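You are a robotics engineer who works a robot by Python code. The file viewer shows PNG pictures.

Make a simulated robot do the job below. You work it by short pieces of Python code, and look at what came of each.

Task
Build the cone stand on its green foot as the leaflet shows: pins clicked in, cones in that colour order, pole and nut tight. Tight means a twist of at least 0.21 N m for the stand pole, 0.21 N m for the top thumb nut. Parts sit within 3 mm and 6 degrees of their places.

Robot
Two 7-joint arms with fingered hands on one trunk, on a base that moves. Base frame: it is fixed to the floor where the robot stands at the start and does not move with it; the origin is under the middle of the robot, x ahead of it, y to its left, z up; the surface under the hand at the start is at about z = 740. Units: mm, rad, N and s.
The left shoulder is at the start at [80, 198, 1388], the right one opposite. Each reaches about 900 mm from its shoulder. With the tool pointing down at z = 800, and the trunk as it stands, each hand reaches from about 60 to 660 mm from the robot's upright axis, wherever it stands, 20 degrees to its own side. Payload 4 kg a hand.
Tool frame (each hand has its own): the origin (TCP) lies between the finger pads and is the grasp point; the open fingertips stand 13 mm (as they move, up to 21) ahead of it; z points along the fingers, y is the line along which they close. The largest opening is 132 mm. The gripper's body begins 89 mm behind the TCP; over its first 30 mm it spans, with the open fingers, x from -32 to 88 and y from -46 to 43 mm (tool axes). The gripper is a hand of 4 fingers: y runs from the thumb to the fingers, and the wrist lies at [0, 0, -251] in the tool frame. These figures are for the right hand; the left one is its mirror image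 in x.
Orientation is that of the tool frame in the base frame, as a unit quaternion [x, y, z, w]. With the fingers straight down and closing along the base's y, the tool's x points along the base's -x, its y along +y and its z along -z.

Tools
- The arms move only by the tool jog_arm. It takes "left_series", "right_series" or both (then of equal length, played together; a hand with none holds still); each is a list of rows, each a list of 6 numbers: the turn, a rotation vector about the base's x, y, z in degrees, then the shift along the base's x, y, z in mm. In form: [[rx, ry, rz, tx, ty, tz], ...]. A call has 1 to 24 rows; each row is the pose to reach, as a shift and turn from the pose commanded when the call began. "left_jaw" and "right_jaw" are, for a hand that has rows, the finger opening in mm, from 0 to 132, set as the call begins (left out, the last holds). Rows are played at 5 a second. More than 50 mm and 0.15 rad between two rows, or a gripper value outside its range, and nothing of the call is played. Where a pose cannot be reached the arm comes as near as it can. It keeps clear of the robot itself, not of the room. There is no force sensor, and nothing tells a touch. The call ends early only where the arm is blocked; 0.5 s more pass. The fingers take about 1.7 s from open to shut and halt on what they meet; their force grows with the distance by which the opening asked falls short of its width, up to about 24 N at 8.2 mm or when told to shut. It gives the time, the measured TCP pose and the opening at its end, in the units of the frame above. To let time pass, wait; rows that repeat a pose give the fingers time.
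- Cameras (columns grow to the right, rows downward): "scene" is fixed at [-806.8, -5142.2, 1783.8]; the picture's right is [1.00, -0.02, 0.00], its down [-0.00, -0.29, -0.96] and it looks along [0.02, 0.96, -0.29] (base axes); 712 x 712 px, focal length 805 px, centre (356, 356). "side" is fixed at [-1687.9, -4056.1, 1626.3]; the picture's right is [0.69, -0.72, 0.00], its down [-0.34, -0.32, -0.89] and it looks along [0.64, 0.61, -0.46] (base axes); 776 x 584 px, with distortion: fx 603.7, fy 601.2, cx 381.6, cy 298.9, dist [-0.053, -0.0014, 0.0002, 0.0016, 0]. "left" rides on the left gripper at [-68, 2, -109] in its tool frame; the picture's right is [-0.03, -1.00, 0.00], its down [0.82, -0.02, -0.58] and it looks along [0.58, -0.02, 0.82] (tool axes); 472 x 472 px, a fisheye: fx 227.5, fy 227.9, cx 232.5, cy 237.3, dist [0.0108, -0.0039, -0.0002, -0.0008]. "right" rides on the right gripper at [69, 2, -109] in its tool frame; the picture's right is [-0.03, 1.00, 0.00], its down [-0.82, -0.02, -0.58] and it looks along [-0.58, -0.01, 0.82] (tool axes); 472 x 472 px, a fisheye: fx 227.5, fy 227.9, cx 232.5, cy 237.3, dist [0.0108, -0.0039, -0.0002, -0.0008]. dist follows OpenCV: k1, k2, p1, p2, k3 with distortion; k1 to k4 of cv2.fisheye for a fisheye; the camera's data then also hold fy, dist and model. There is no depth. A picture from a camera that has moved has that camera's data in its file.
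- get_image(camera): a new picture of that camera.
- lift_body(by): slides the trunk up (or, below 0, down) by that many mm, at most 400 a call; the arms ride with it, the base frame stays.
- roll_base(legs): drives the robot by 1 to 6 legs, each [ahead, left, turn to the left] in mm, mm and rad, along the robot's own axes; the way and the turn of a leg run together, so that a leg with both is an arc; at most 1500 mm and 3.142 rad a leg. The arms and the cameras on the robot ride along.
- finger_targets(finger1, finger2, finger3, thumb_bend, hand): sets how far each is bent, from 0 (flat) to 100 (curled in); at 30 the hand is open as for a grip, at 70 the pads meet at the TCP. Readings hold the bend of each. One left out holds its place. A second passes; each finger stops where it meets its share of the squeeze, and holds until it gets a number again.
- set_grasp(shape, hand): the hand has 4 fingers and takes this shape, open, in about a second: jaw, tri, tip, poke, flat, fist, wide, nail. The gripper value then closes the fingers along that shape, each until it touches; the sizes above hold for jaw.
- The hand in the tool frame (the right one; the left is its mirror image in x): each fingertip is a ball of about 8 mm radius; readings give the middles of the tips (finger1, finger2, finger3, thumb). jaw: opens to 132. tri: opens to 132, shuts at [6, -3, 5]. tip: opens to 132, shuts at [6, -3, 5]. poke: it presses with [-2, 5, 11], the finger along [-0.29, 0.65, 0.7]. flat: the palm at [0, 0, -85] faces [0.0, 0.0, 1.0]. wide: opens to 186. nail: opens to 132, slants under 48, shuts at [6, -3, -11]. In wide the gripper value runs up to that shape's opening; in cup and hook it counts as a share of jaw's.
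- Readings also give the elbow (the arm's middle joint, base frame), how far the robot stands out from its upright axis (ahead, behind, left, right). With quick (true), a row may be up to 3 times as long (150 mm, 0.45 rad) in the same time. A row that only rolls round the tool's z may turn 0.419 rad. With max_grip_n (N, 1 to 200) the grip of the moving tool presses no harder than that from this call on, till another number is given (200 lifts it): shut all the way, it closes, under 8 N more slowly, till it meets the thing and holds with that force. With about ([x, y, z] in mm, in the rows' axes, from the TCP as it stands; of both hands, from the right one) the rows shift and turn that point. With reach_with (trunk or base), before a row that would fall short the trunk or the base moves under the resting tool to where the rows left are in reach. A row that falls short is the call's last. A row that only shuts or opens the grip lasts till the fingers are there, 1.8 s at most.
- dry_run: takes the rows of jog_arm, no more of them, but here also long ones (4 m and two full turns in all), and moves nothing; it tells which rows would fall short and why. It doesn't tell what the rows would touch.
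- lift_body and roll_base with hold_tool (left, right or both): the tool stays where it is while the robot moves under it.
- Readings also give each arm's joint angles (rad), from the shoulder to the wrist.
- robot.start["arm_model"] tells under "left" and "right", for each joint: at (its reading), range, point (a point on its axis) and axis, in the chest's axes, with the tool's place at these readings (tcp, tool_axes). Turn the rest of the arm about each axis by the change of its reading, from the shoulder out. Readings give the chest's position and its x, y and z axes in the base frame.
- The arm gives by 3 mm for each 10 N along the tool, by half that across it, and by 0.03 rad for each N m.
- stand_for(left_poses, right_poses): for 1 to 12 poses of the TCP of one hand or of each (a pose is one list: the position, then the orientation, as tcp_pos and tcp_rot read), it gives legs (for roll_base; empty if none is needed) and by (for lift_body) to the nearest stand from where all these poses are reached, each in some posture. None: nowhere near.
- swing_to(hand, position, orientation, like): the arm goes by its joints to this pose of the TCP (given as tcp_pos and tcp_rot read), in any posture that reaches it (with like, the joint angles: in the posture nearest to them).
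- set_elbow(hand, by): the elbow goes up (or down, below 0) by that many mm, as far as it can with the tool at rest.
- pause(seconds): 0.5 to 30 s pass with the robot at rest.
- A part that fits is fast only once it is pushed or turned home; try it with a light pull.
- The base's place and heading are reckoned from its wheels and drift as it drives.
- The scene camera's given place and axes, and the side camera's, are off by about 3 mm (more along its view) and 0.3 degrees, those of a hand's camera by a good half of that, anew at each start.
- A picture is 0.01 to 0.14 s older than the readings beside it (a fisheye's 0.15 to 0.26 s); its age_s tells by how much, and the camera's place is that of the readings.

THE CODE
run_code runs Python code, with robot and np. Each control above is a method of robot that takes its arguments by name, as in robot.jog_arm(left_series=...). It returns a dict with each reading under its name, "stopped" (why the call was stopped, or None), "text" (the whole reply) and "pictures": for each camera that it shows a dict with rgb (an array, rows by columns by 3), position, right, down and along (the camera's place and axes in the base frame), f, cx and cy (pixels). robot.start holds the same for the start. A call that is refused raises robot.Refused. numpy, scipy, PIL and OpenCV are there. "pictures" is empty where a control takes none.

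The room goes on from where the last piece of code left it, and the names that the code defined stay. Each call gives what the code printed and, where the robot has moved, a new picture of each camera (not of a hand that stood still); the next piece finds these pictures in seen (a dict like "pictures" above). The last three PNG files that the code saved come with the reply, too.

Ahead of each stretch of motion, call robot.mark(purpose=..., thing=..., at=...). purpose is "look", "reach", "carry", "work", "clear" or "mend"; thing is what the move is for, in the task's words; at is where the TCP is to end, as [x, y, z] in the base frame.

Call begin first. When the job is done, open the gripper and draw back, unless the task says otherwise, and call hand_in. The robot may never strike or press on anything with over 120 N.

Request:
begin()

```text
The code runs in /workdir/runs/start0.
time: 0.0
left_tcp_pos: [620.8, 138.1, 1058.4]
left_tcp_rot: [0.0, 1.0, -0.001, 0.0]
left_finger_gap: 131.7
left_shape: jaw
left_bend: [30.0, 30.0, 30.0, 30.0]
left_fingertips: [[-17.7, 73.6, 4.8], [17.9, 73.3, 4.6], [17.8, -73.9, 4.1], [-17.8, -74.8, 5.0]]
left_joint angles: [-0.108, 0.471, 0.782, 0.735, 2.056, 2.628, -2.548]
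left_elbow: [329.2, 171.8, 1217.1]
right_tcp_pos: [368.3, -273.6, 963.7]
right_tcp_rot: [0.0, 1.0, 0.0, -0.001]
right_finger_gap: 131.8
right_shape: jaw
right_bend: [30.0, 30.0, 30.0, 30.0]
right_fingertips: [[18.3, 74.1, 5.3], [-18.1, 74.1, 4.6], [-17.5, -73.6, 5.1], [17.8, -73.8, 4.6]]
right_joint angles: [0.258, -0.702, 1.189, 1.496, 2.061, 2.62, 0.232]
right_elbow: [81.7, -198.9, 1127.6]
trunk travel left (down, up): [-797.0, 43.0]
robot x, y, heading: [2.2, -1.9, 0.003]
stands out: [715.0, 275.0, 275.0, 357.0]
chest position: [2.7, 0.1, 1387.9]
chest axes: [[1.0, 0.0, -0.0022], [0.0, 1.0, 0.0003], [0.0022, -0.0003, 1.0]]
at 0 s; pictures: scene, right, left, side
```

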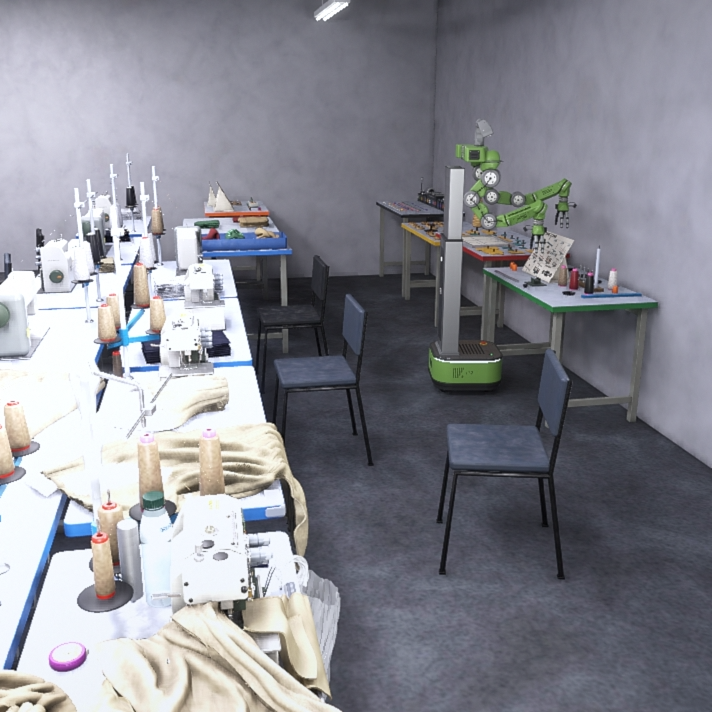

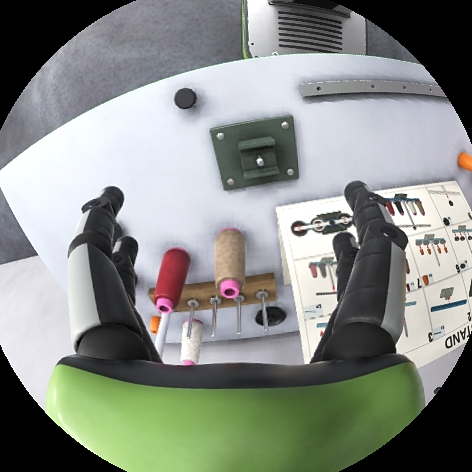

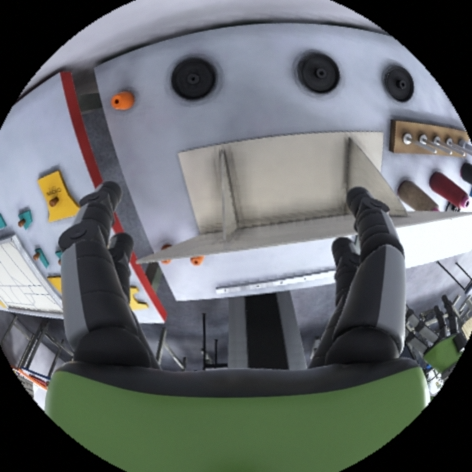

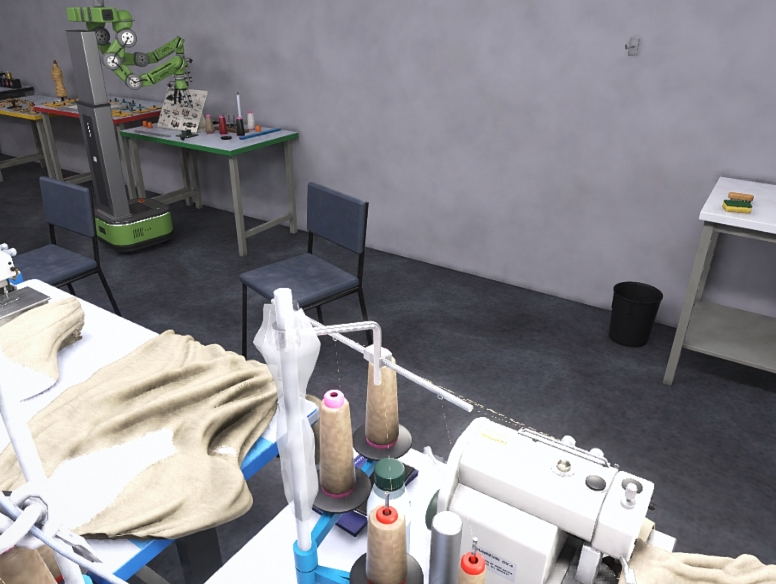

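```python
import cv2, numpy as np, json
from PIL import Image
S=robot.start
print(S.keys())
for k,v in S['pictures'].items():
    print(k,{a:(b if a!='rgb' else b.shape) for a,b in v.items()})
print(S['arm_model'])
def crop(img,x0,y0,x1,y1,s,name):
    im=Image.fromarray(img[y0:y1,x0:x1]).resize((int((x1-x0)*s),int((y1-y0)*s)),Image.LANCZOS); im.save(name)
crop(S['pictures']['scene']['rgb'],470,200,670,340,6,'a.png')
crop(S['pictures']['side']['rgb'],110,70,310,180,6,'b.png')
crop(S['pictures']['right']['rgb'],0,0,472,472,2.5,'c.png')
```

```text
dict_keys(['stopped', 'text', 'time', 'left_tcp_pos', 'left_tcp_rot', 'left_finger_gap', 'left_shape', 'left_bend', 'left_fingertips', 'left_joint angles', 'left_elbow', 'right_tcp_pos', 'right_tcp_rot', 'right_finger_gap', 'right_shape', 'right_bend', 'right_fingertips', 'right_joint angles', 'right_elbow', 'trunk travel left (down, up)', 'robot x, y, heading', 'stands out', 'chest position', 'chest axes', 'pictures', 'arm_model'])
scene {'position': array([ -806.8, -5142.2,  1783.8]), 'right': array([ 0.9999, -0.0163,  0.    ]), 'down': array([-0.0048, -0.292 , -0.9564]), 'along': array([ 0.0156,  0.9563, -0.292 ]), 'f': 805.1, 'cx': 356.0, 'cy': 356.0, 'age_s': 0.092, 'rgb': (712, 712, 3)}
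right {'position': array([ 300.8, -271.5, 1074.6]), 'right': array([2.600e-02, 9.997e-01, 2.000e-04]), 'down': array([ 0.8173, -0.0213,  0.5758]), 'along': array([ 0.5757, -0.0148, -0.8176]), 'f': 227.5, 'cx': 232.5, 'cy': 237.3, 'fy': 227.9, 'dist': array([ 0.0108, -0.0039, -0.0002, -0.0008]), 'model': 'fisheye', 'age_s': 0.259, 'rgb': (472, 472, 3)}
left {'position': array([ 688.2,  138. , 1166.5]), 'right': array([ 2.520e-02, -9.997e-01, -6.000e-04]), 'down': array([-0.8161, -0.0209,  0.5775]), 'along': array([-0.5774, -0.0141, -0.8164]), 'f': 227.5, 'cx': 232.5, 'cy': 237.3, 'fy': 227.9, 'dist': array([ 0.0108, -0.0039, -0.0002, -0.0008]), 'model': 'fisheye', 'age_s': 0.196, 'rgb': (472, 472, 3)}
side {'position': array([-1687.9, -4056.1,  1626.3]), 'right': array([ 0.6894, -0.7243,  0.    ]), 'down': array([-0.335 , -0.3189, -0.8866]), 'along': array([ 0.6422,  0.6113, -0.4625]), 'f': 603.7, 'cx': 381.6, 'cy': 298.9, 'fy': 601.2, 'dist': array([-0.053 , -0.0014,  0.0002,  0.0016,  0.    ]), 'model': 'radial', 'age_s': 0.062, 'rgb': (584, 776, 3)}
{'left': {'at': [-0.10838, 0.47072, 0.78121, 0.73548, 2.0553, 2.62777, -2.5487], 'range': [[-1.8675, 1.8675], [-1.15192, 2.16421], [-0.45379, 1.65806], [0.03491, 2.56563], [-2.86234, 2.86234], [-2.86234, 2.86234], [-3.00197, 3.00197]], 'point': [[76.7, 198.0, 100.3], [77.0, 198.0, 0.2], [153.0, 189.7, -149.3], [322.8, 171.2, -167.3], [426.1, 160.0, -160.5], [614.5, 139.5, -76.1], [614.8, 139.4, -146.1]], 'axis': [[-0.0022, 0.0003, 1.0], [-0.1081, -0.9941, 0.0001], [-0.1081, -0.9941, 0.0001], [-0.1081, -0.9941, 0.0001], [-0.9081, 0.0987, -0.4069], [-0.7206, 0.484, 0.4965], [-0.0043, 0.0012, 1.0]], 'slides': [False, False, False, False, False, False, False], 'tcp': [615.6, 139.2, -327.4], 'tool_axes': [[-1.0, -0.0006, -0.0043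], [-0.0006, 1.0, -0.0012], [0.0043, -0.0012, -1.0]]}, 'right': {'at': [0.25901, -0.70162, 1.18944, 1.4954, 2.06193, 2.61922, 0.23213], 'range': [[-1.8675, 1.8675], [-1.15192, 2.16421], [-0.45379, 1.65806], [0.03491, 2.56563], [-2.86234, 2.86234], [-2.86234, 2.86234], [-3.00197, 3.00197]], 'point': [[76.7, -197.1, 100.4], [77.0, -197.1, 0.4], [-27.5, -169.4, -128.1], [79.6, -197.7, -259.4], [180.0, -224.3, -253.0], [363.6, -273.0, -169.4], [363.8, -273.0, -239.4]], 'axis': [[0.0022, -0.0003, -1.0], [-0.2561, -0.9667, -0.0003], [-0.2561, -0.9667, -0.0003], [-0.2561, -0.9667, -0.0003], [0.8847, -0.2345, 0.4028], [0.8445, 0.199, -0.4973], [0.0035, -0.0003, -1.0]], 'slides': [False, False, False, False, False, False, False], 'tcp': [364.5, -273.1, -420.8], 'tool_axes': [[-1.0, 0.0001, -0.0035], [0.0001, 1.0, -0.0003], [0.0035, -0.0003, -1.0]]}}
at 0 s; pictures: a.png, b.png, c.png
```

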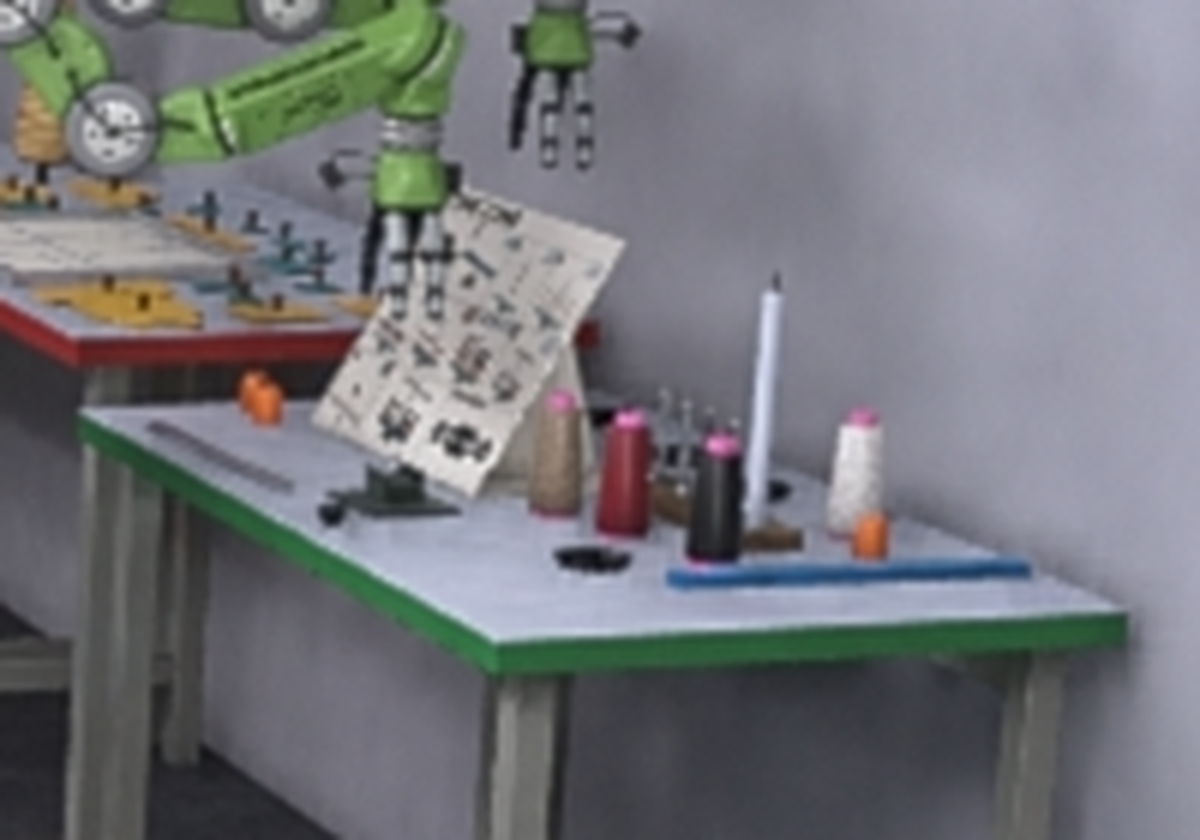

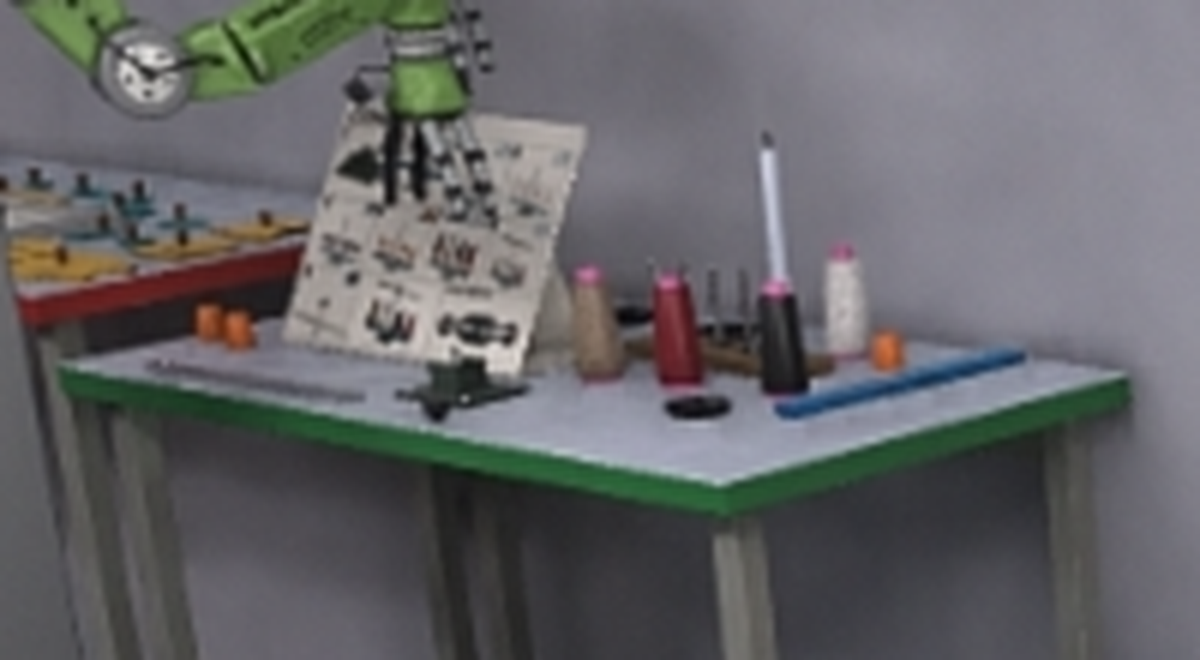

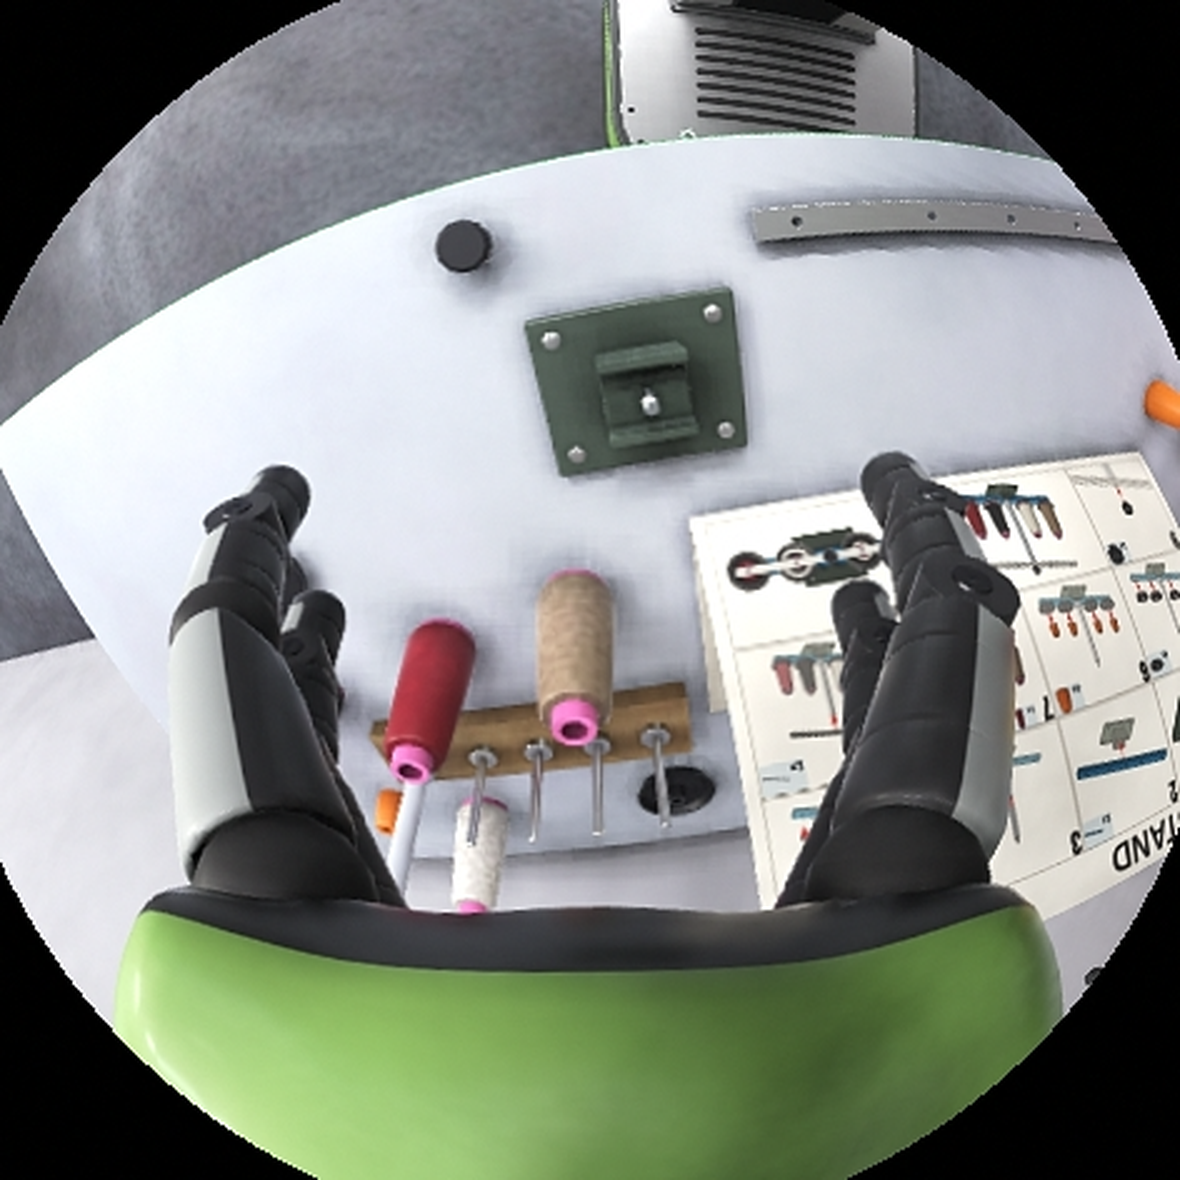

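```python
from scipy.spatial.transform import Rotation as Rot
def proj(c,P):
    P=np.asarray(P,float); d=P-np.asarray(c['position'])
    x=d@np.asarray(c['right']); y=d@np.asarray(c['down']); z=d@np.asarray(c['along'])
    fx=c['f']; fy=c.get('fy',fx)
    if c.get('model')=='fisheye':
        r=np.hypot(x,y); th=np.arctan2(r,z); k=c['dist']
        td=th*(1+k[0]*th**2+k[1]*th**4+k[2]*th**6+k[3]*th**8)
        s=td/np.maximum(r,1e-9)
        return np.stack([c['cx']+fx*x*s,c['cy']+fy*y*s],-1)
    a=x/z;b=y/z
    if 'dist' in c:
        k1,k2,p1,p2,k3=c['dist']; r2=a*a+b*b; q=1+k1*r2+k2*r2*r2+k3*r2**3
        a,b=a*q+2*p1*a*b+p2*(r2+2*a*a), b*q+p1*(r2+2*b*b)+2*p2*a*b
    return np.stack([c['cx']+fx*a,c['cy']+fy*b],-1)
def ray(c,uv):
    uv=np.asarray(uv,float); fx=c['f']; fy=c.get('fy',fx)
    a=(uv[...,0]-c['cx'])/fx; b=(uv[...,1]-c['cy'])/fy
    if c.get('model')=='fisheye':
        td=np.hypot(a,b); th=td.copy(); k=c['dist']
        for _ in range(10):
            th=td/(1+k[0]*th**2+k[1]*th**4+k[2]*th**6+k[3]*th**8)
        s=np.sin(th)/np.maximum(td,1e-9); x,y,z=a*s,b*s,np.cos(th)
    else:
        x,y=a,b
        if 'dist' in c:
            k1,k2,p1,p2,k3=c['dist']
            for _ in range(10):
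                r2=x*x+y*y; q=1+k1*r2+k2*r2*r2+k3*r2**3
                x,y=(a-2*p1*x*y-p2*(r2+2*x*x))/q,(b-p1*(r2+2*y*y)-2*p2*x*y)/q
        z=np.ones_like(x)
    d=np.asarray(x)[...,None]*np.asarray(c['right'])+np.asarray(y)[...,None]*np.asarray(c['down'])+np.asarray(z)[...,None]*np.asarray(c['along'])
    return d/np.linalg.norm(d,axis=-1,keepdims=True)
def onz(c,uv,z):
    d=ray(c,uv); p=np.asarray(c['position']); return p+d*((z-p[2])/d[...,2:3])
def tri(obs):
    A=np.zeros((3,3));b=np.zeros(3)
    for c,uv in obs:
        d=ray(c,uv); M=np.eye(3)-np.outer(d,d); A+=M;b+=M@np.asarray(c['position'])
    p=np.linalg.solve(A,b)
    return p,[np.round(proj(c,p)-np.asarray(uv),2) for c,uv in obs]
def sample(c,P):
    uv=proj(c,P).astype(np.float32)
    return cv2.remap(c['rgb'],uv[...,0],uv[...,1],cv2.INTER_CUBIC)
def topmap(c,x0,x1,y0,y1,z,s=1.0,grid=50):
    # up = +x, left=+y
    xs=np.arange(x1,x0,-1/s); ys=np.arange(y1,y0,-1/s)
    X,Y=np.meshgrid(xs,ys,indexing='ij')
    im=sample(c,np.stack([X,Y,np.full_like(X,z)],-1)).copy()
    if grid:
        ov=im.copy()
        for x in np.arange(np.ceil(x0/grid)*grid,x1,grid):
            r=int(round((x1-x)*s)); cv2.line(ov,(0,r),(im.shape[1],r),(0,255,255),1); cv2.putText(im,str(int(x)),(2,r-2),0,0.4,(255,0,0),1);cv2.putText(ov,str(int(x)),(2,r-2),0,0.4,(255,0,0),1)
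        for y in np.arange(np.ceil(y0/grid)*grid,y1,grid):
            q=int(round((y1-y)*s)); cv2.line(ov,(q,0),(q,im.shape[0]),(0,255,255),1); cv2.putText(im,str(int(y)),(q+2,12),0,0.4,(255,0,0),1);cv2.putText(ov,str(int(y)),(q+2,12),0,0.4,(255,0,0),1)
        im=cv2.addWeighted(im,0.7,ov,0.3,0)
    return im
def save(im,n): Image.fromarray(im).save(n)
P0=S['pictures']
save(topmap(P0['right'],150,950,-800,400,740),'a.png')
save(topmap(P0['left'],150,950,-800,400,740),'b.png')
crop(P0['right']['rgb'],270,170,472,380,6,'c.png')
Image.open('c.png').rotate(180).save('c.png')
```

```text
at 0 s; pictures: a.png, b.png, c.png
```

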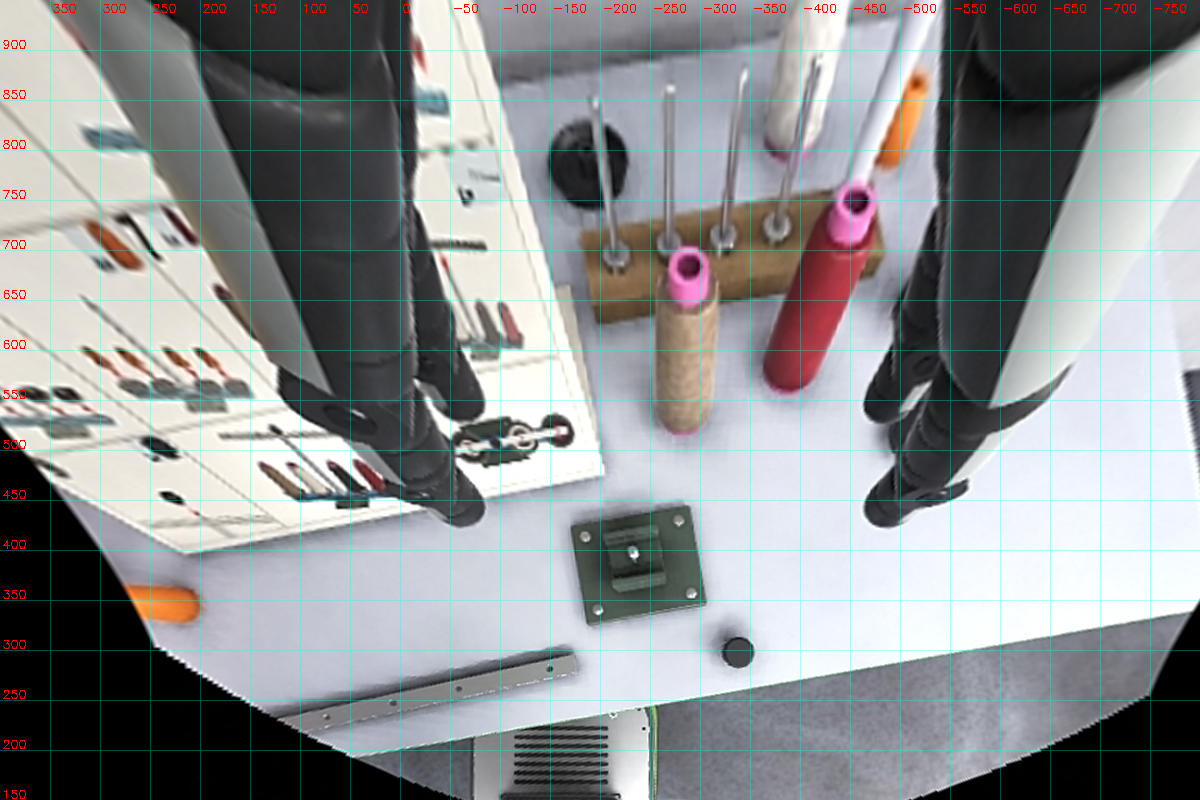

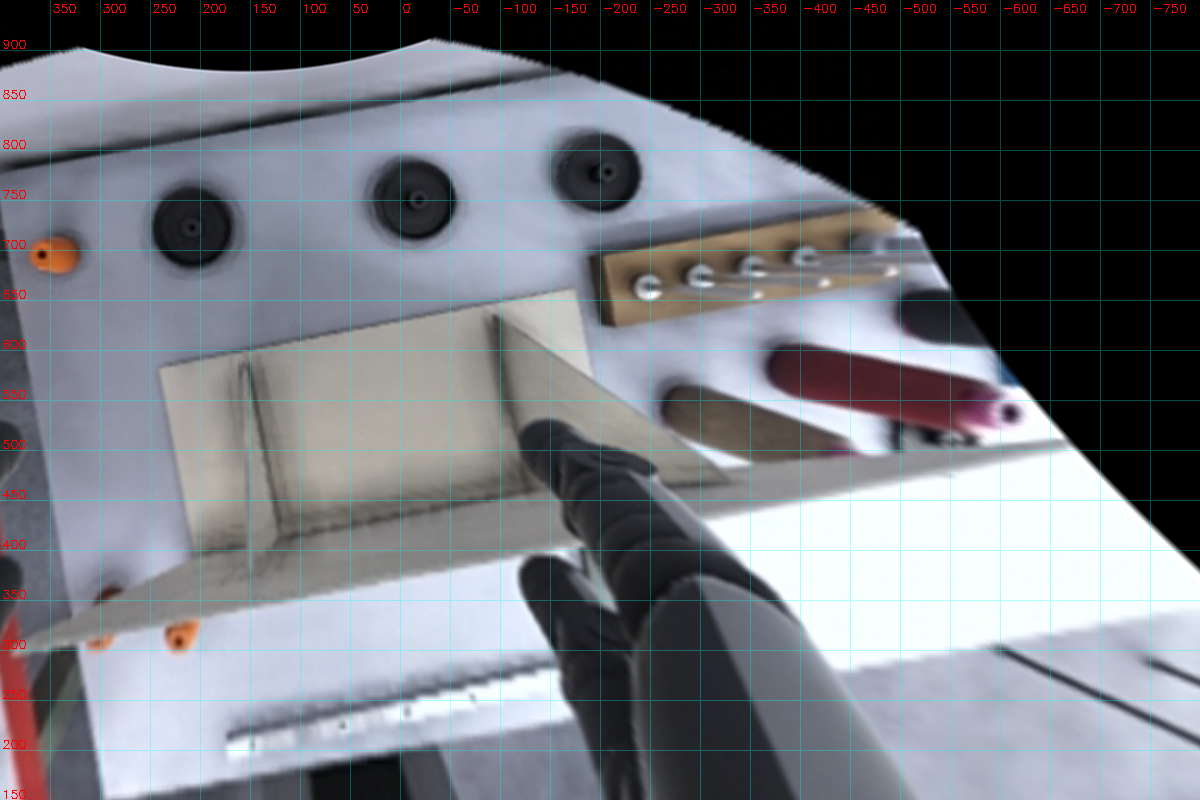

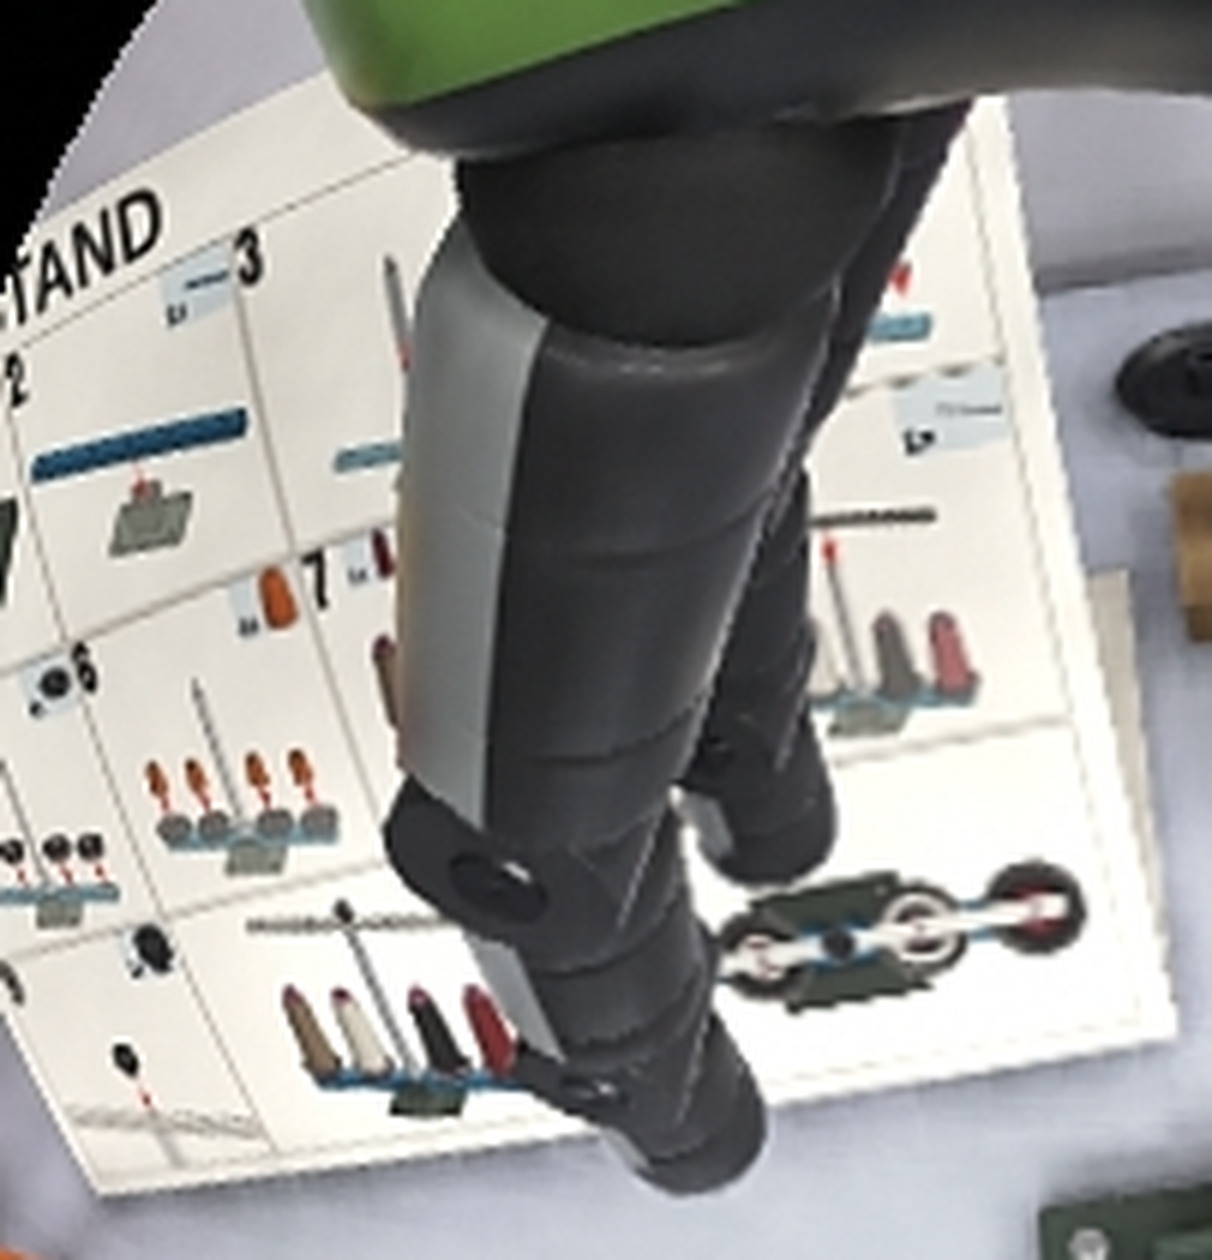

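```python
def zoom(c,x0,y0,x1,y1,s,name=None,step=10,gain=1.0,pts=None,gamma=1.0):
    img=c['rgb'] if isinstance(c,dict) else c
    W=int((x1-x0)*s);H=int((y1-y0)*s)
    U,V=np.meshgrid(x0+np.arange(W)/s,y0+np.arange(H)/s)
    im=cv2.remap(img,U.astype(np.float32),V.astype(np.float32),cv2.INTER_CUBIC)
    im=np.clip(255*(im/255.*gain)**gamma,0,255).astype(np.uint8).copy()
    if step:
        for x in range(int(np.ceil(x0/step)*step),int(x1),step):
            q=int(round((x-x0)*s)); cv2.line(im,(q,0),(q,8),(255,0,0),1); cv2.putText(im,str(x),(q-10,20),0,0.38,(255,0,0),1)
            for y in range(int(np.ceil(y0/step)*step),int(y1),step):
                cv2.circle(im,(q,int(round((y-y0)*s))),1,(0,255,255),-1)
        for y in range(int(np.ceil(y0/step)*step),int(y1),step):
            r=int(round((y-y0)*s)); cv2.line(im,(0,r),(8,r),(255,0,0),1); cv2.putText(im,str(y),(10,r+4),0,0.38,(255,0,0),1)
    if pts is not None:
        for p in np.asarray(pts).reshape(-1,2):
            cv2.circle(im,(int(round((p[0]-x0)*s)),int(round((p[1]-y0)*s))),2,(0,255,0),-1)
    if name: save(im,name)
    return im
sc,sd,R0,L0=P0['scene'],P0['side'],P0['right'],P0['left']
f=lambda x,y:(470+x/6-0.42,200+y/6-0.42)
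g=lambda x,y:(110+x/6-0.42,70+y/6-0.42)
h=lambda x,y:(x/2.5-0.3,y/2.5-0.3)
print('leaf BR',tri([(sc,f(472,497)),(sd,g(522,375)),(R0,h(690,517))]))
print('leaf BL',tri([(sc,f(313,420)),(sd,g(282,340)),(R0,h(1140,452))]))
print('leaf TR',tri([(sc,f(626,242)),(sd,g(587,127)),(R0,(270+(1212-1003)/6,170+(1260-97)/6))]))
print('leaf TL',tri([(sc,f(462,187)),(sd,g(350,98)),(L0,(137,262))]))
print('pole top',tri([(sc,f(777,272)),(sd,g(766,132))]))
print('tan top',tri([(sc,f(562,393)),(sd,g(588,268)),(R0,h(573,728))]))
print('red top',tri([(sc,f(631,410)),(sd,g(672,275)),(R0,h(412,769))]))
print('white top',tri([(sc,f(864,410)),(sd,g(843,247)),(R0,h(470,912))]))
print('black top',tri([(sc,f(723,436)),(sd,g(775,282))]))
for n,a,b in [('bar near',(668,574),(778,408)),('bar far',(1030,566),(1025,354)),('disc',(593,556),(698,404)),('orange',(870,555),(888,368)),('blackbase',(714,562),(785,396))]:
    print(n,onz(sc,f(*a),745),onz(sd,g(*b),745),tri([(sc,f(*a)),(sd,g(*b))]))
zoom(R0,140,210,310,370,7,'a.png'); zoom(L0,370,100,472,220,9,'b.png'); zoom(R0,195,100,315,200,10,'c.png',gamma=0.7)
```

```text
leaf BR (array([ 478.62976048, -206.59508821,  743.91406383]), [array([0.08, 1.3 ]), array([-1.03, -0.92]), array([-1.38,  2.78])])
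leaf BL (array([397.57022912, 206.67553478, 745.90963652]), [array([-0.33,  1.27]), array([-0.49, -1.38]), array([-1.  ,  1.04])])
leaf TR (array([ 618.18600464, -179.51970783,  988.11077132]), [array([-1.53,  4.2 ]), array([-0.82,  1.47]), array([ 1.25, 26.23])])
leaf TL (array([ 549.34864685,  226.8573272 , 1009.35218881]), [array([-0.81,  0.55]), array([ 0.27, -0.93]), array([ 0.32, -3.29])])
pole top (array([ 706.8071799 , -424.95249265, 1013.99385934]), [array([-0.08,  1.4 ]), array([-0.2, -1.3])])
tan top (array([ 541.62960879, -283.22737402,  866.85148716]), [array([-0.22,  1.47]), array([-0.41, -0.99]), array([-0.38,  2.46])])
red top (array([ 584.62043673, -386.87655641,  866.3455431 ]), [array([-0.08,  1.91]), array([-0.66, -1.14]), array([-0.63,  2.9 ])])
white top (array([ 817.31389253, -390.65812625,  865.39843389]), [array([-0.19,  2.06]), array([-0.48, -0.97]), array([-0.21,  2.53])])
black top (array([ 638.02527552, -518.04948962,  868.32558599]), [array([-0.11,  1.46]), array([-0.2 , -1.35])])
bar near [ 588.61096803 -540.61685636  745.        ] [ 563.00308478 -614.0914717   745.        ] (array([ 569.12563967, -604.18555749,  750.93145009]), [array([-0.13,  1.38]), array([-0.18, -1.28])])
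bar far [ 955.43274616 -510.73351263  745.        ] [ 923.67693082 -590.15031399  745.        ] (array([ 927.24344245, -584.66939345,  752.61972419]), [array([-0.15,  1.46]), array([-0.17, -1.29])])
disc [ 537.12199081 -458.34672149  745.        ] [ 514.98439637 -529.60450799  745.        ] (array([ 518.00127828, -524.28275237,  751.66798509]), [array([-0.12,  1.28]), array([-0.17, -1.21])])
orange [ 814.02050959 -458.25792419  745.        ] [ 769.36481944 -533.50855191  745.        ] (array([ 806.53495505, -479.54422866,  740.63387575]), [array([-0.14,  1.45]), array([-0.18, -1.31])])
blackbase [ 649.39999682 -487.61719492  745.        ] [ 603.43920591 -568.67590812  745.        ] (array([ 642.69799   , -508.29977506,  739.70670109]), [array([-0.16,  1.6 ]), array([-0.2 , -1.47])])
at 0 s; pictures: a.png, b.png, c.png
```

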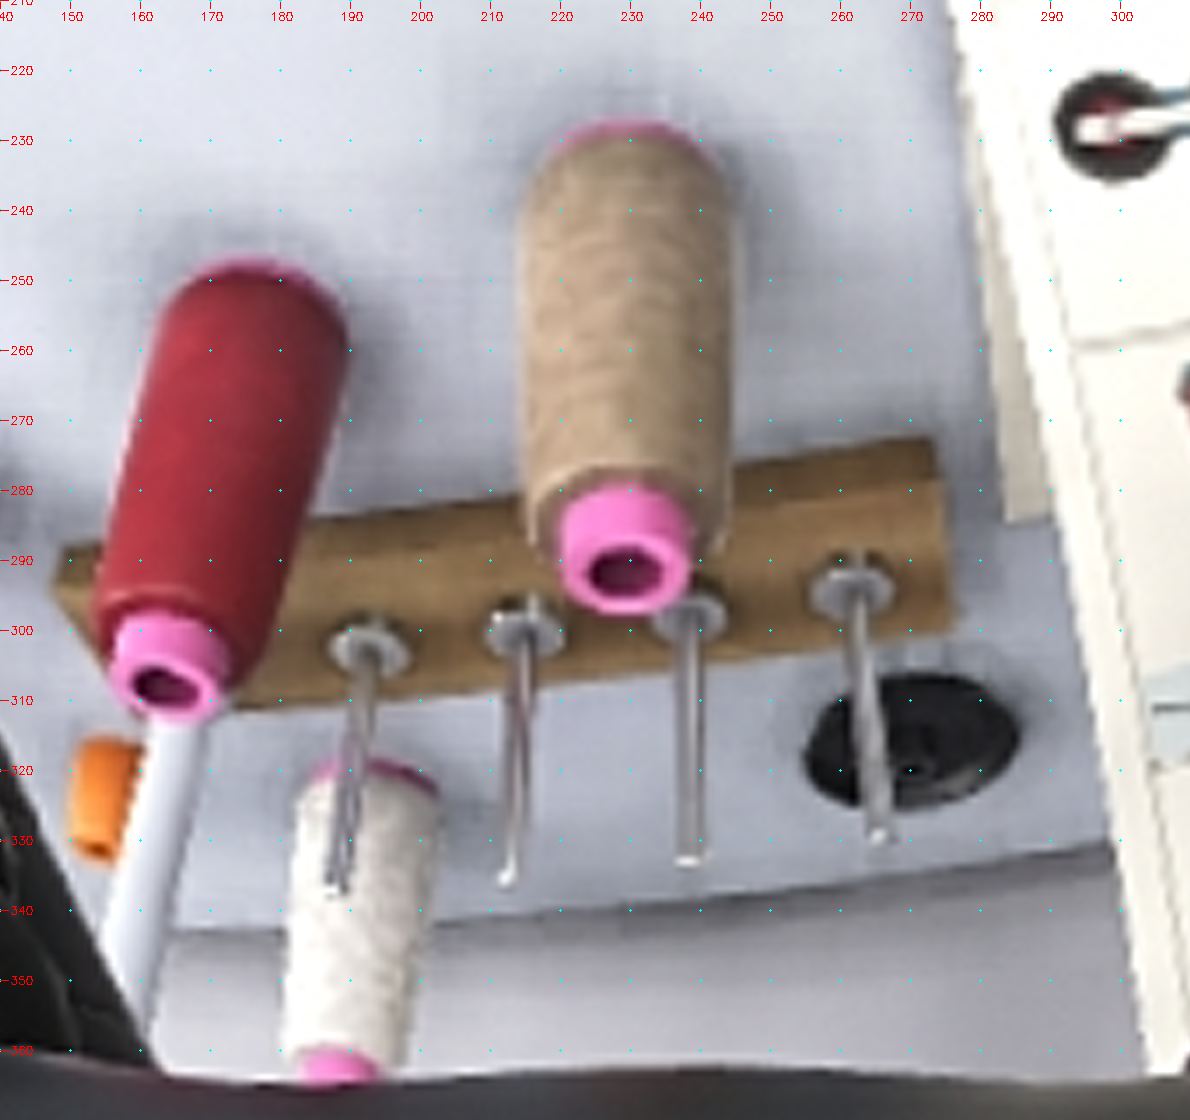

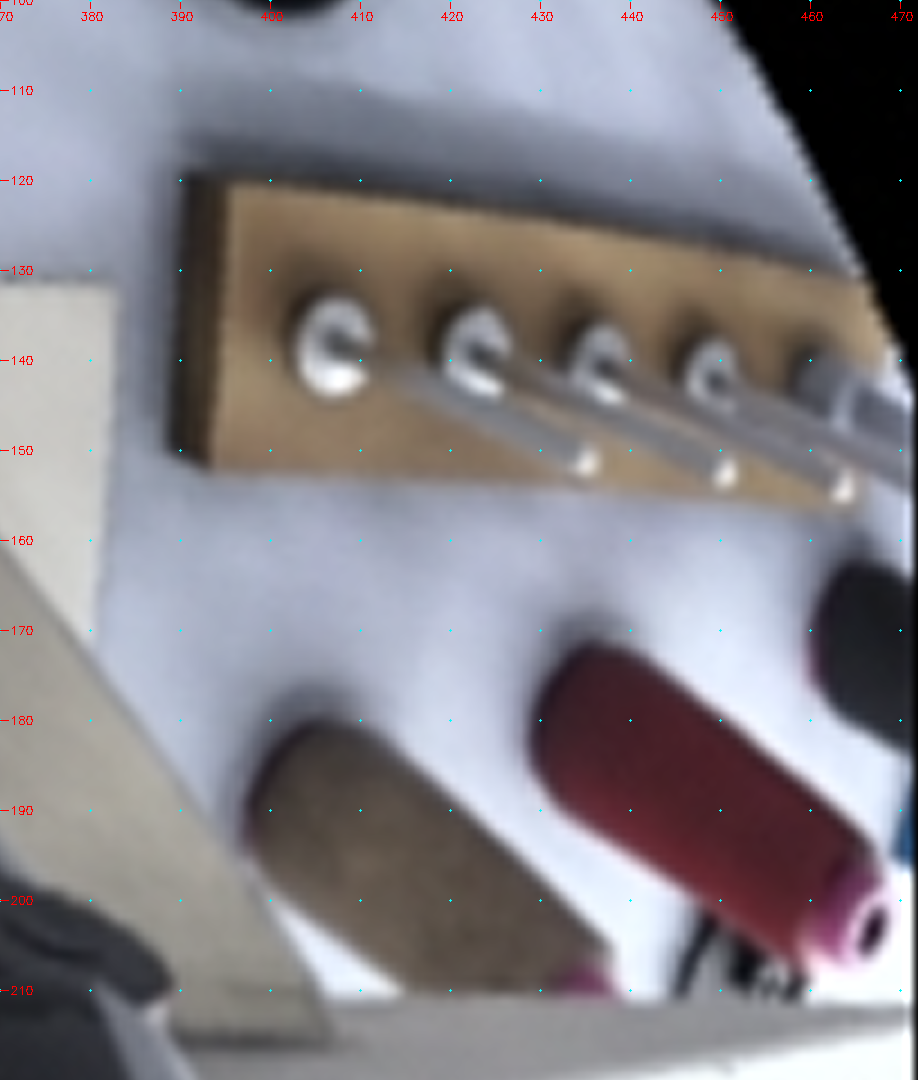

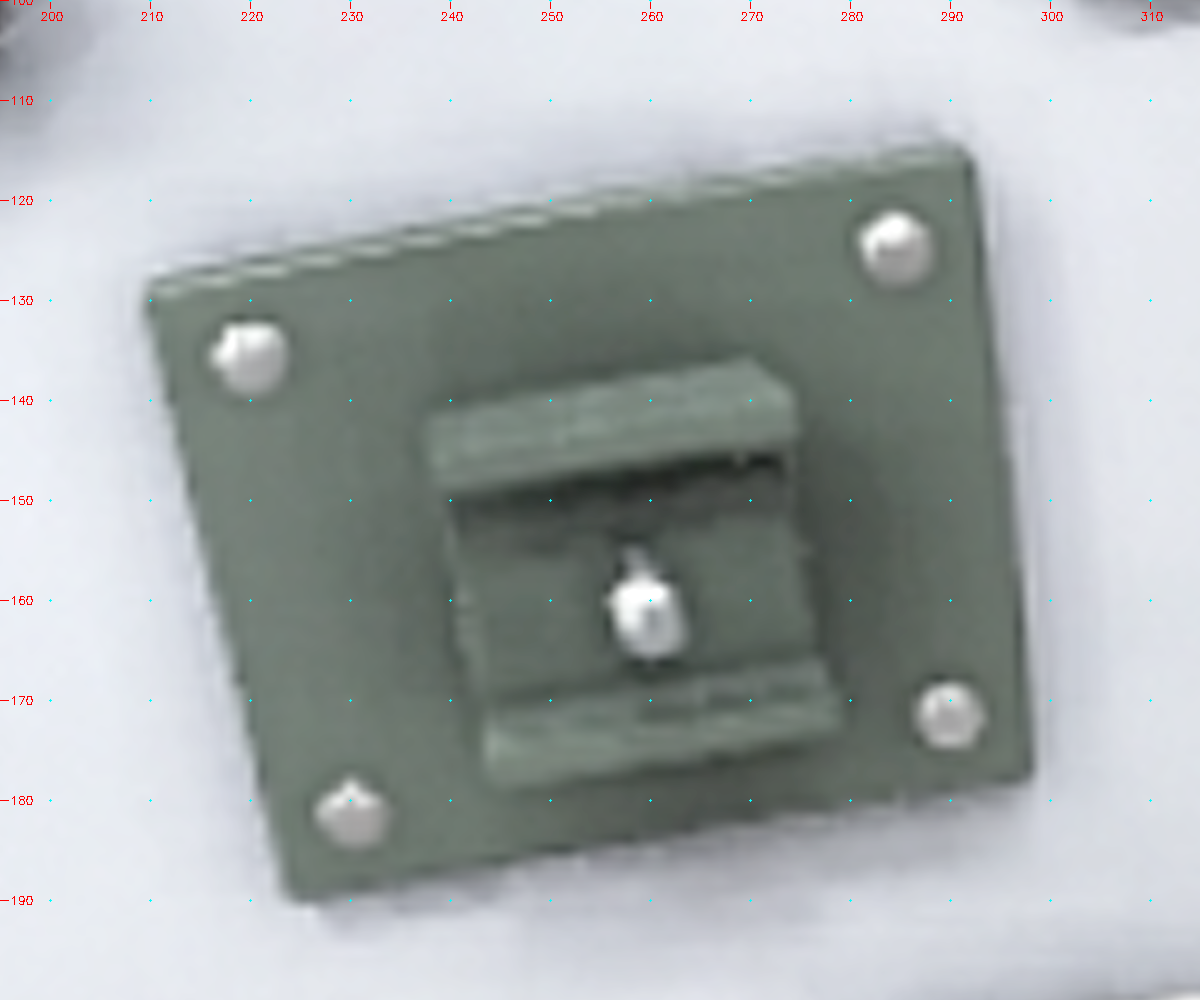

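```python
from scipy.optimize import least_squares
AM=S['arm_model']
def fk(side,q,chest=None):
    m=AM[side]; T=np.eye(4); pts=[]
    for i in range(7):
        a=np.array(m['axis'][i]);a/=np.linalg.norm(a); p=np.array(m['point'][i])
        pts.append(T[:3,:3]@p+T[:3,3])
        R=Rot.from_rotvec(a*(q[i]-m['at'][i])).as_matrix(); M=np.eye(4);M[:3,:3]=R;M[:3,3]=p-R@p
        T=T@M
    tcp=T[:3,:3]@np.array(m['tcp'])+T[:3,3]; Rt=T[:3,:3]@np.array(m['tool_axes']).T
    pts=np.array(pts)
    if chest is not None:
        cp,cR=chest; pts=pts@cR.T+cp; tcp=cR@tcp+cp; Rt=cR@Rt
    return tcp,Rt,pts
def chest_of(r): return np.array(r['chest position']),np.array(r['chest axes']).T
for s in('left','right'):
    print(fk(s,S[s+'_joint angles'],chest_of(S)))
def ik(side,p,R,chest,q0,w=3.0):
    rg=np.array(AM[side]['range']); q0=np.clip(np.array(q0,float),rg[:,0]+1e-3,rg[:,1]-1e-3)
    def res(q):
        t,Rt,_=fk(side,q,chest); return np.r_[t-p,300*Rot.from_matrix(Rt@R.T).as_rotvec(),w*(q-q0)]
    s=least_squares(res,q0,bounds=(rg[:,0],rg[:,1])); return s.x,np.linalg.norm(s.fun[:6])
def Rz(deg): return Rot.from_euler('z',deg,degrees=True).as_matrix()
def Ry(deg): return Rot.from_euler('y',deg,degrees=True).as_matrix()
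def Rx(deg): return Rot.from_euler('x',deg,degrees=True).as_matrix()
RD=np.diag([-1.,1,-1])
CAM={}
for s in('left','right'):
    Rt=Rot.from_quat(S[s+'_tcp_rot']).as_matrix(); c=P0[s]
    CAM[s]=(Rt.T@(c['position']-np.array(S[s+'_tcp_pos'])),Rt.T@np.array([c['right'],c['down'],c['along']]).T)
    print(CAM[s])
def camat(side,p,R):
    c=dict(P0[side]); t,M=CAM[side]; c['position']=np.array(p)+R@t; A=R@M; c['right'],c['down'],c['along']=A[:,0],A[:,1],A[:,2]; return c
LEAF=np.array([[549,227,1005],[628,-180,1005],[478.6,-206.6,744],[397.6,206.7,745]])
for yaw,pitch,p in [(190,40,(330,10,975)),(190,45,(340,10,975)),(190,50,(350,10,975)),(170,45,(340,60,975))]:
    R=Rz(yaw-180)@Ry(-pitch)@Rz(180)@RD
    c=camat('left',p,R); q,e=ik('left',np.array(p),R,chest_of(S),[-0.5,-0.5,1.2,1.3,2,2.6,0.5])
    print(yaw,pitch,np.round(c['position']),np.round(proj(c,LEAF)).tolist(),np.round(q,2),round(e,1),np.round(fk('left',q,chest_of(S))[2]).tolist())
print(robot.dry_run(left_series=[[0,0,0,-300,-100,0]]))
```

```text
(array([ 617.71197077,  139.38423905, 1059.56525438]), array([[-1.00000757, -0.00151303,  0.00250648],
       [-0.00151164,  0.99999824, -0.00176495],
       [-0.00250453, -0.00176615, -1.00000773]]), array([[  79.62066   ,  198.06991   , 1488.09066   ],
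       [  79.70042858,  198.09997031, 1387.99      ],
       [ 155.41632082,  189.86906247, 1238.34162948],
       [ 325.20319129,  171.43687181, 1220.14524838],
       [ 428.51852949,  160.27451411, 1226.77594032],
       [ 617.06269584,  139.82619212, 1310.86723301],
       [ 617.23715257,  139.68664556, 1240.86670266]]))
(array([ 366.07093254, -272.57713625,  966.10200152]), array([[-1.00000826e+00, -2.78572900e-04,  7.14127822e-04],
       [-2.76942511e-04,  1.00000005e+00, -1.09596905e-04],
       [-7.14067378e-04, -1.10144986e-04, -1.00000837e+00]]), array([[  79.62088   , -197.03012   , 1488.07213   ],
       [  79.70084966, -197.00003922, 1388.07147   ],
       [ -25.15693231, -169.35490267, 1259.85087825],
       [  81.57836407, -197.48008961, 1128.2162135 ],
       [ 182.02057124, -223.98092322, 1134.36450018],
       [ 365.87128882, -272.52501703, 1217.50416741],
       [ 365.87627263, -272.51169996, 1147.50371059]]))
(array([ -67.4       ,   -0.31619958, -108.0995838 ]), array([[-0.0252    ,  0.8161    ,  0.5774    ],
       [-0.9996968 , -0.02205496, -0.01246717],
       [ 0.0025994 , -0.57745705,  0.81642657]]))
(array([  67.72166478,    2.1       , -110.76477834]), array([[-2.59995480e-02, -8.16146767e-01, -5.77334047e-01],
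       [ 9.99700000e-01, -2.13000000e-02, -1.48000000e-02],
       [-2.51999548e-04, -5.77433447e-01,  8.16446966e-01]]))
190 40 [ 211.  -11. 1014.] [[329.0, 289.0], [100.0, 282.0], [89.0, 112.0], [350.0, 109.0]] [-1.17 -0.7   0.76  1.88  1.73  2.11  2.02] 0.1 [[80.0, 198.0, 1488.0], [80.0, 198.0, 1388.0], [37.0, 298.0, 1260.0], [55.0, 257.0, 1094.0], [95.0, 161.0, 1095.0], [171.0, -18.0, 1168.0], [215.0, -10.0, 1114.0]]
190 45 [ 218.  -11. 1004.] [[332.0, 276.0], [99.0, 270.0], [84.0, 96.0], [357.0, 93.0]] [-1.2  -0.71  0.74  1.84  1.69  2.03  2.1 ] 0.1 [[80.0, 198.0, 1488.0], [80.0, 198.0, 1388.0], [40.0, 300.0, 1260.0], [55.0, 260.0, 1094.0], [93.0, 163.0, 1089.0], [165.0, -21.0, 1153.0], [214.0, -12.0, 1103.0]]
190 50 [226. -12. 993.] [[334.0, 264.0], [99.0, 258.0], [78.0, 81.0], [365.0, 77.0]] [-1.22 -0.7   0.73  1.8   1.64  1.96  2.19] 0.1 [[80.0, 198.0, 1488.0], [80.0, 198.0, 1388.0], [42.0, 300.0, 1260.0], [56.0, 262.0, 1093.0], [92.0, 165.0, 1083.0], [161.0, -23.0, 1137.0], [213.0, -14.0, 1092.0]]
170 45 [ 218.   82. 1004.] [[364.0, 275.0], [139.0, 273.0], [104.0, 125.0], [356.0, 60.0]] [-0.9  -0.99  0.62  2.15  2.21  1.4   1.95] 0.2 [[80.0, 198.0, 1488.0], [80.0, 198.0, 1388.0], [-8.0, 308.0, 1297.0], [-26.0, 330.0, 1127.0], [38.0, 250.0, 1111.0], [165.0, 91.0, 1153.0], [214.0, 82.0, 1103.0]]
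{'stopped': None, 'text': 'left hand would fall short: row 1 (row 1: joint 3, 6 at its end (1 is at the shoulder); short by 79.0 mm and 0.0 rad; no clear posture reaches the last pose from here; it does with the base 0.0 mm ahead and 100.0 to the left; it does with the tool turned by [-0.262, 0.0, 0.0] rad about the base axes; with reach_with the robot looks for a place from which the rows are in reach)\nleft fingertips at the last pose, as now bent (base frame): [[337.0, 113.0, 1053.0], [301.0, 113.0, 1053.0], [301.0, -35.0, 1053.0], [337.0, -35.0, 1053.0]]', 'left hand would fall short': 'row 1 (row 1: joint 3, 6 at its end (1 is at the shoulder); short by 79.0 mm and 0.0 rad; no clear posture reaches the last pose from here; it does with the base 0.0 mm ahead and 100.0 to the left; it does with the tool turned by [-0.262, 0.0, 0.0] rad about the base axes; with reach_with the robot looks for a place from which the rows are in reach)', 'left fingertips at the last pose, as now bent (base frame)': [[337.0, 113.0, 1053.0], [301.0, 113.0, 1053.0], [301.0, -35.0, 1053.0], [337.0, -35.0, 1053.0]], 'pictures': {}}
at 0 s; pictures: scene, side
```

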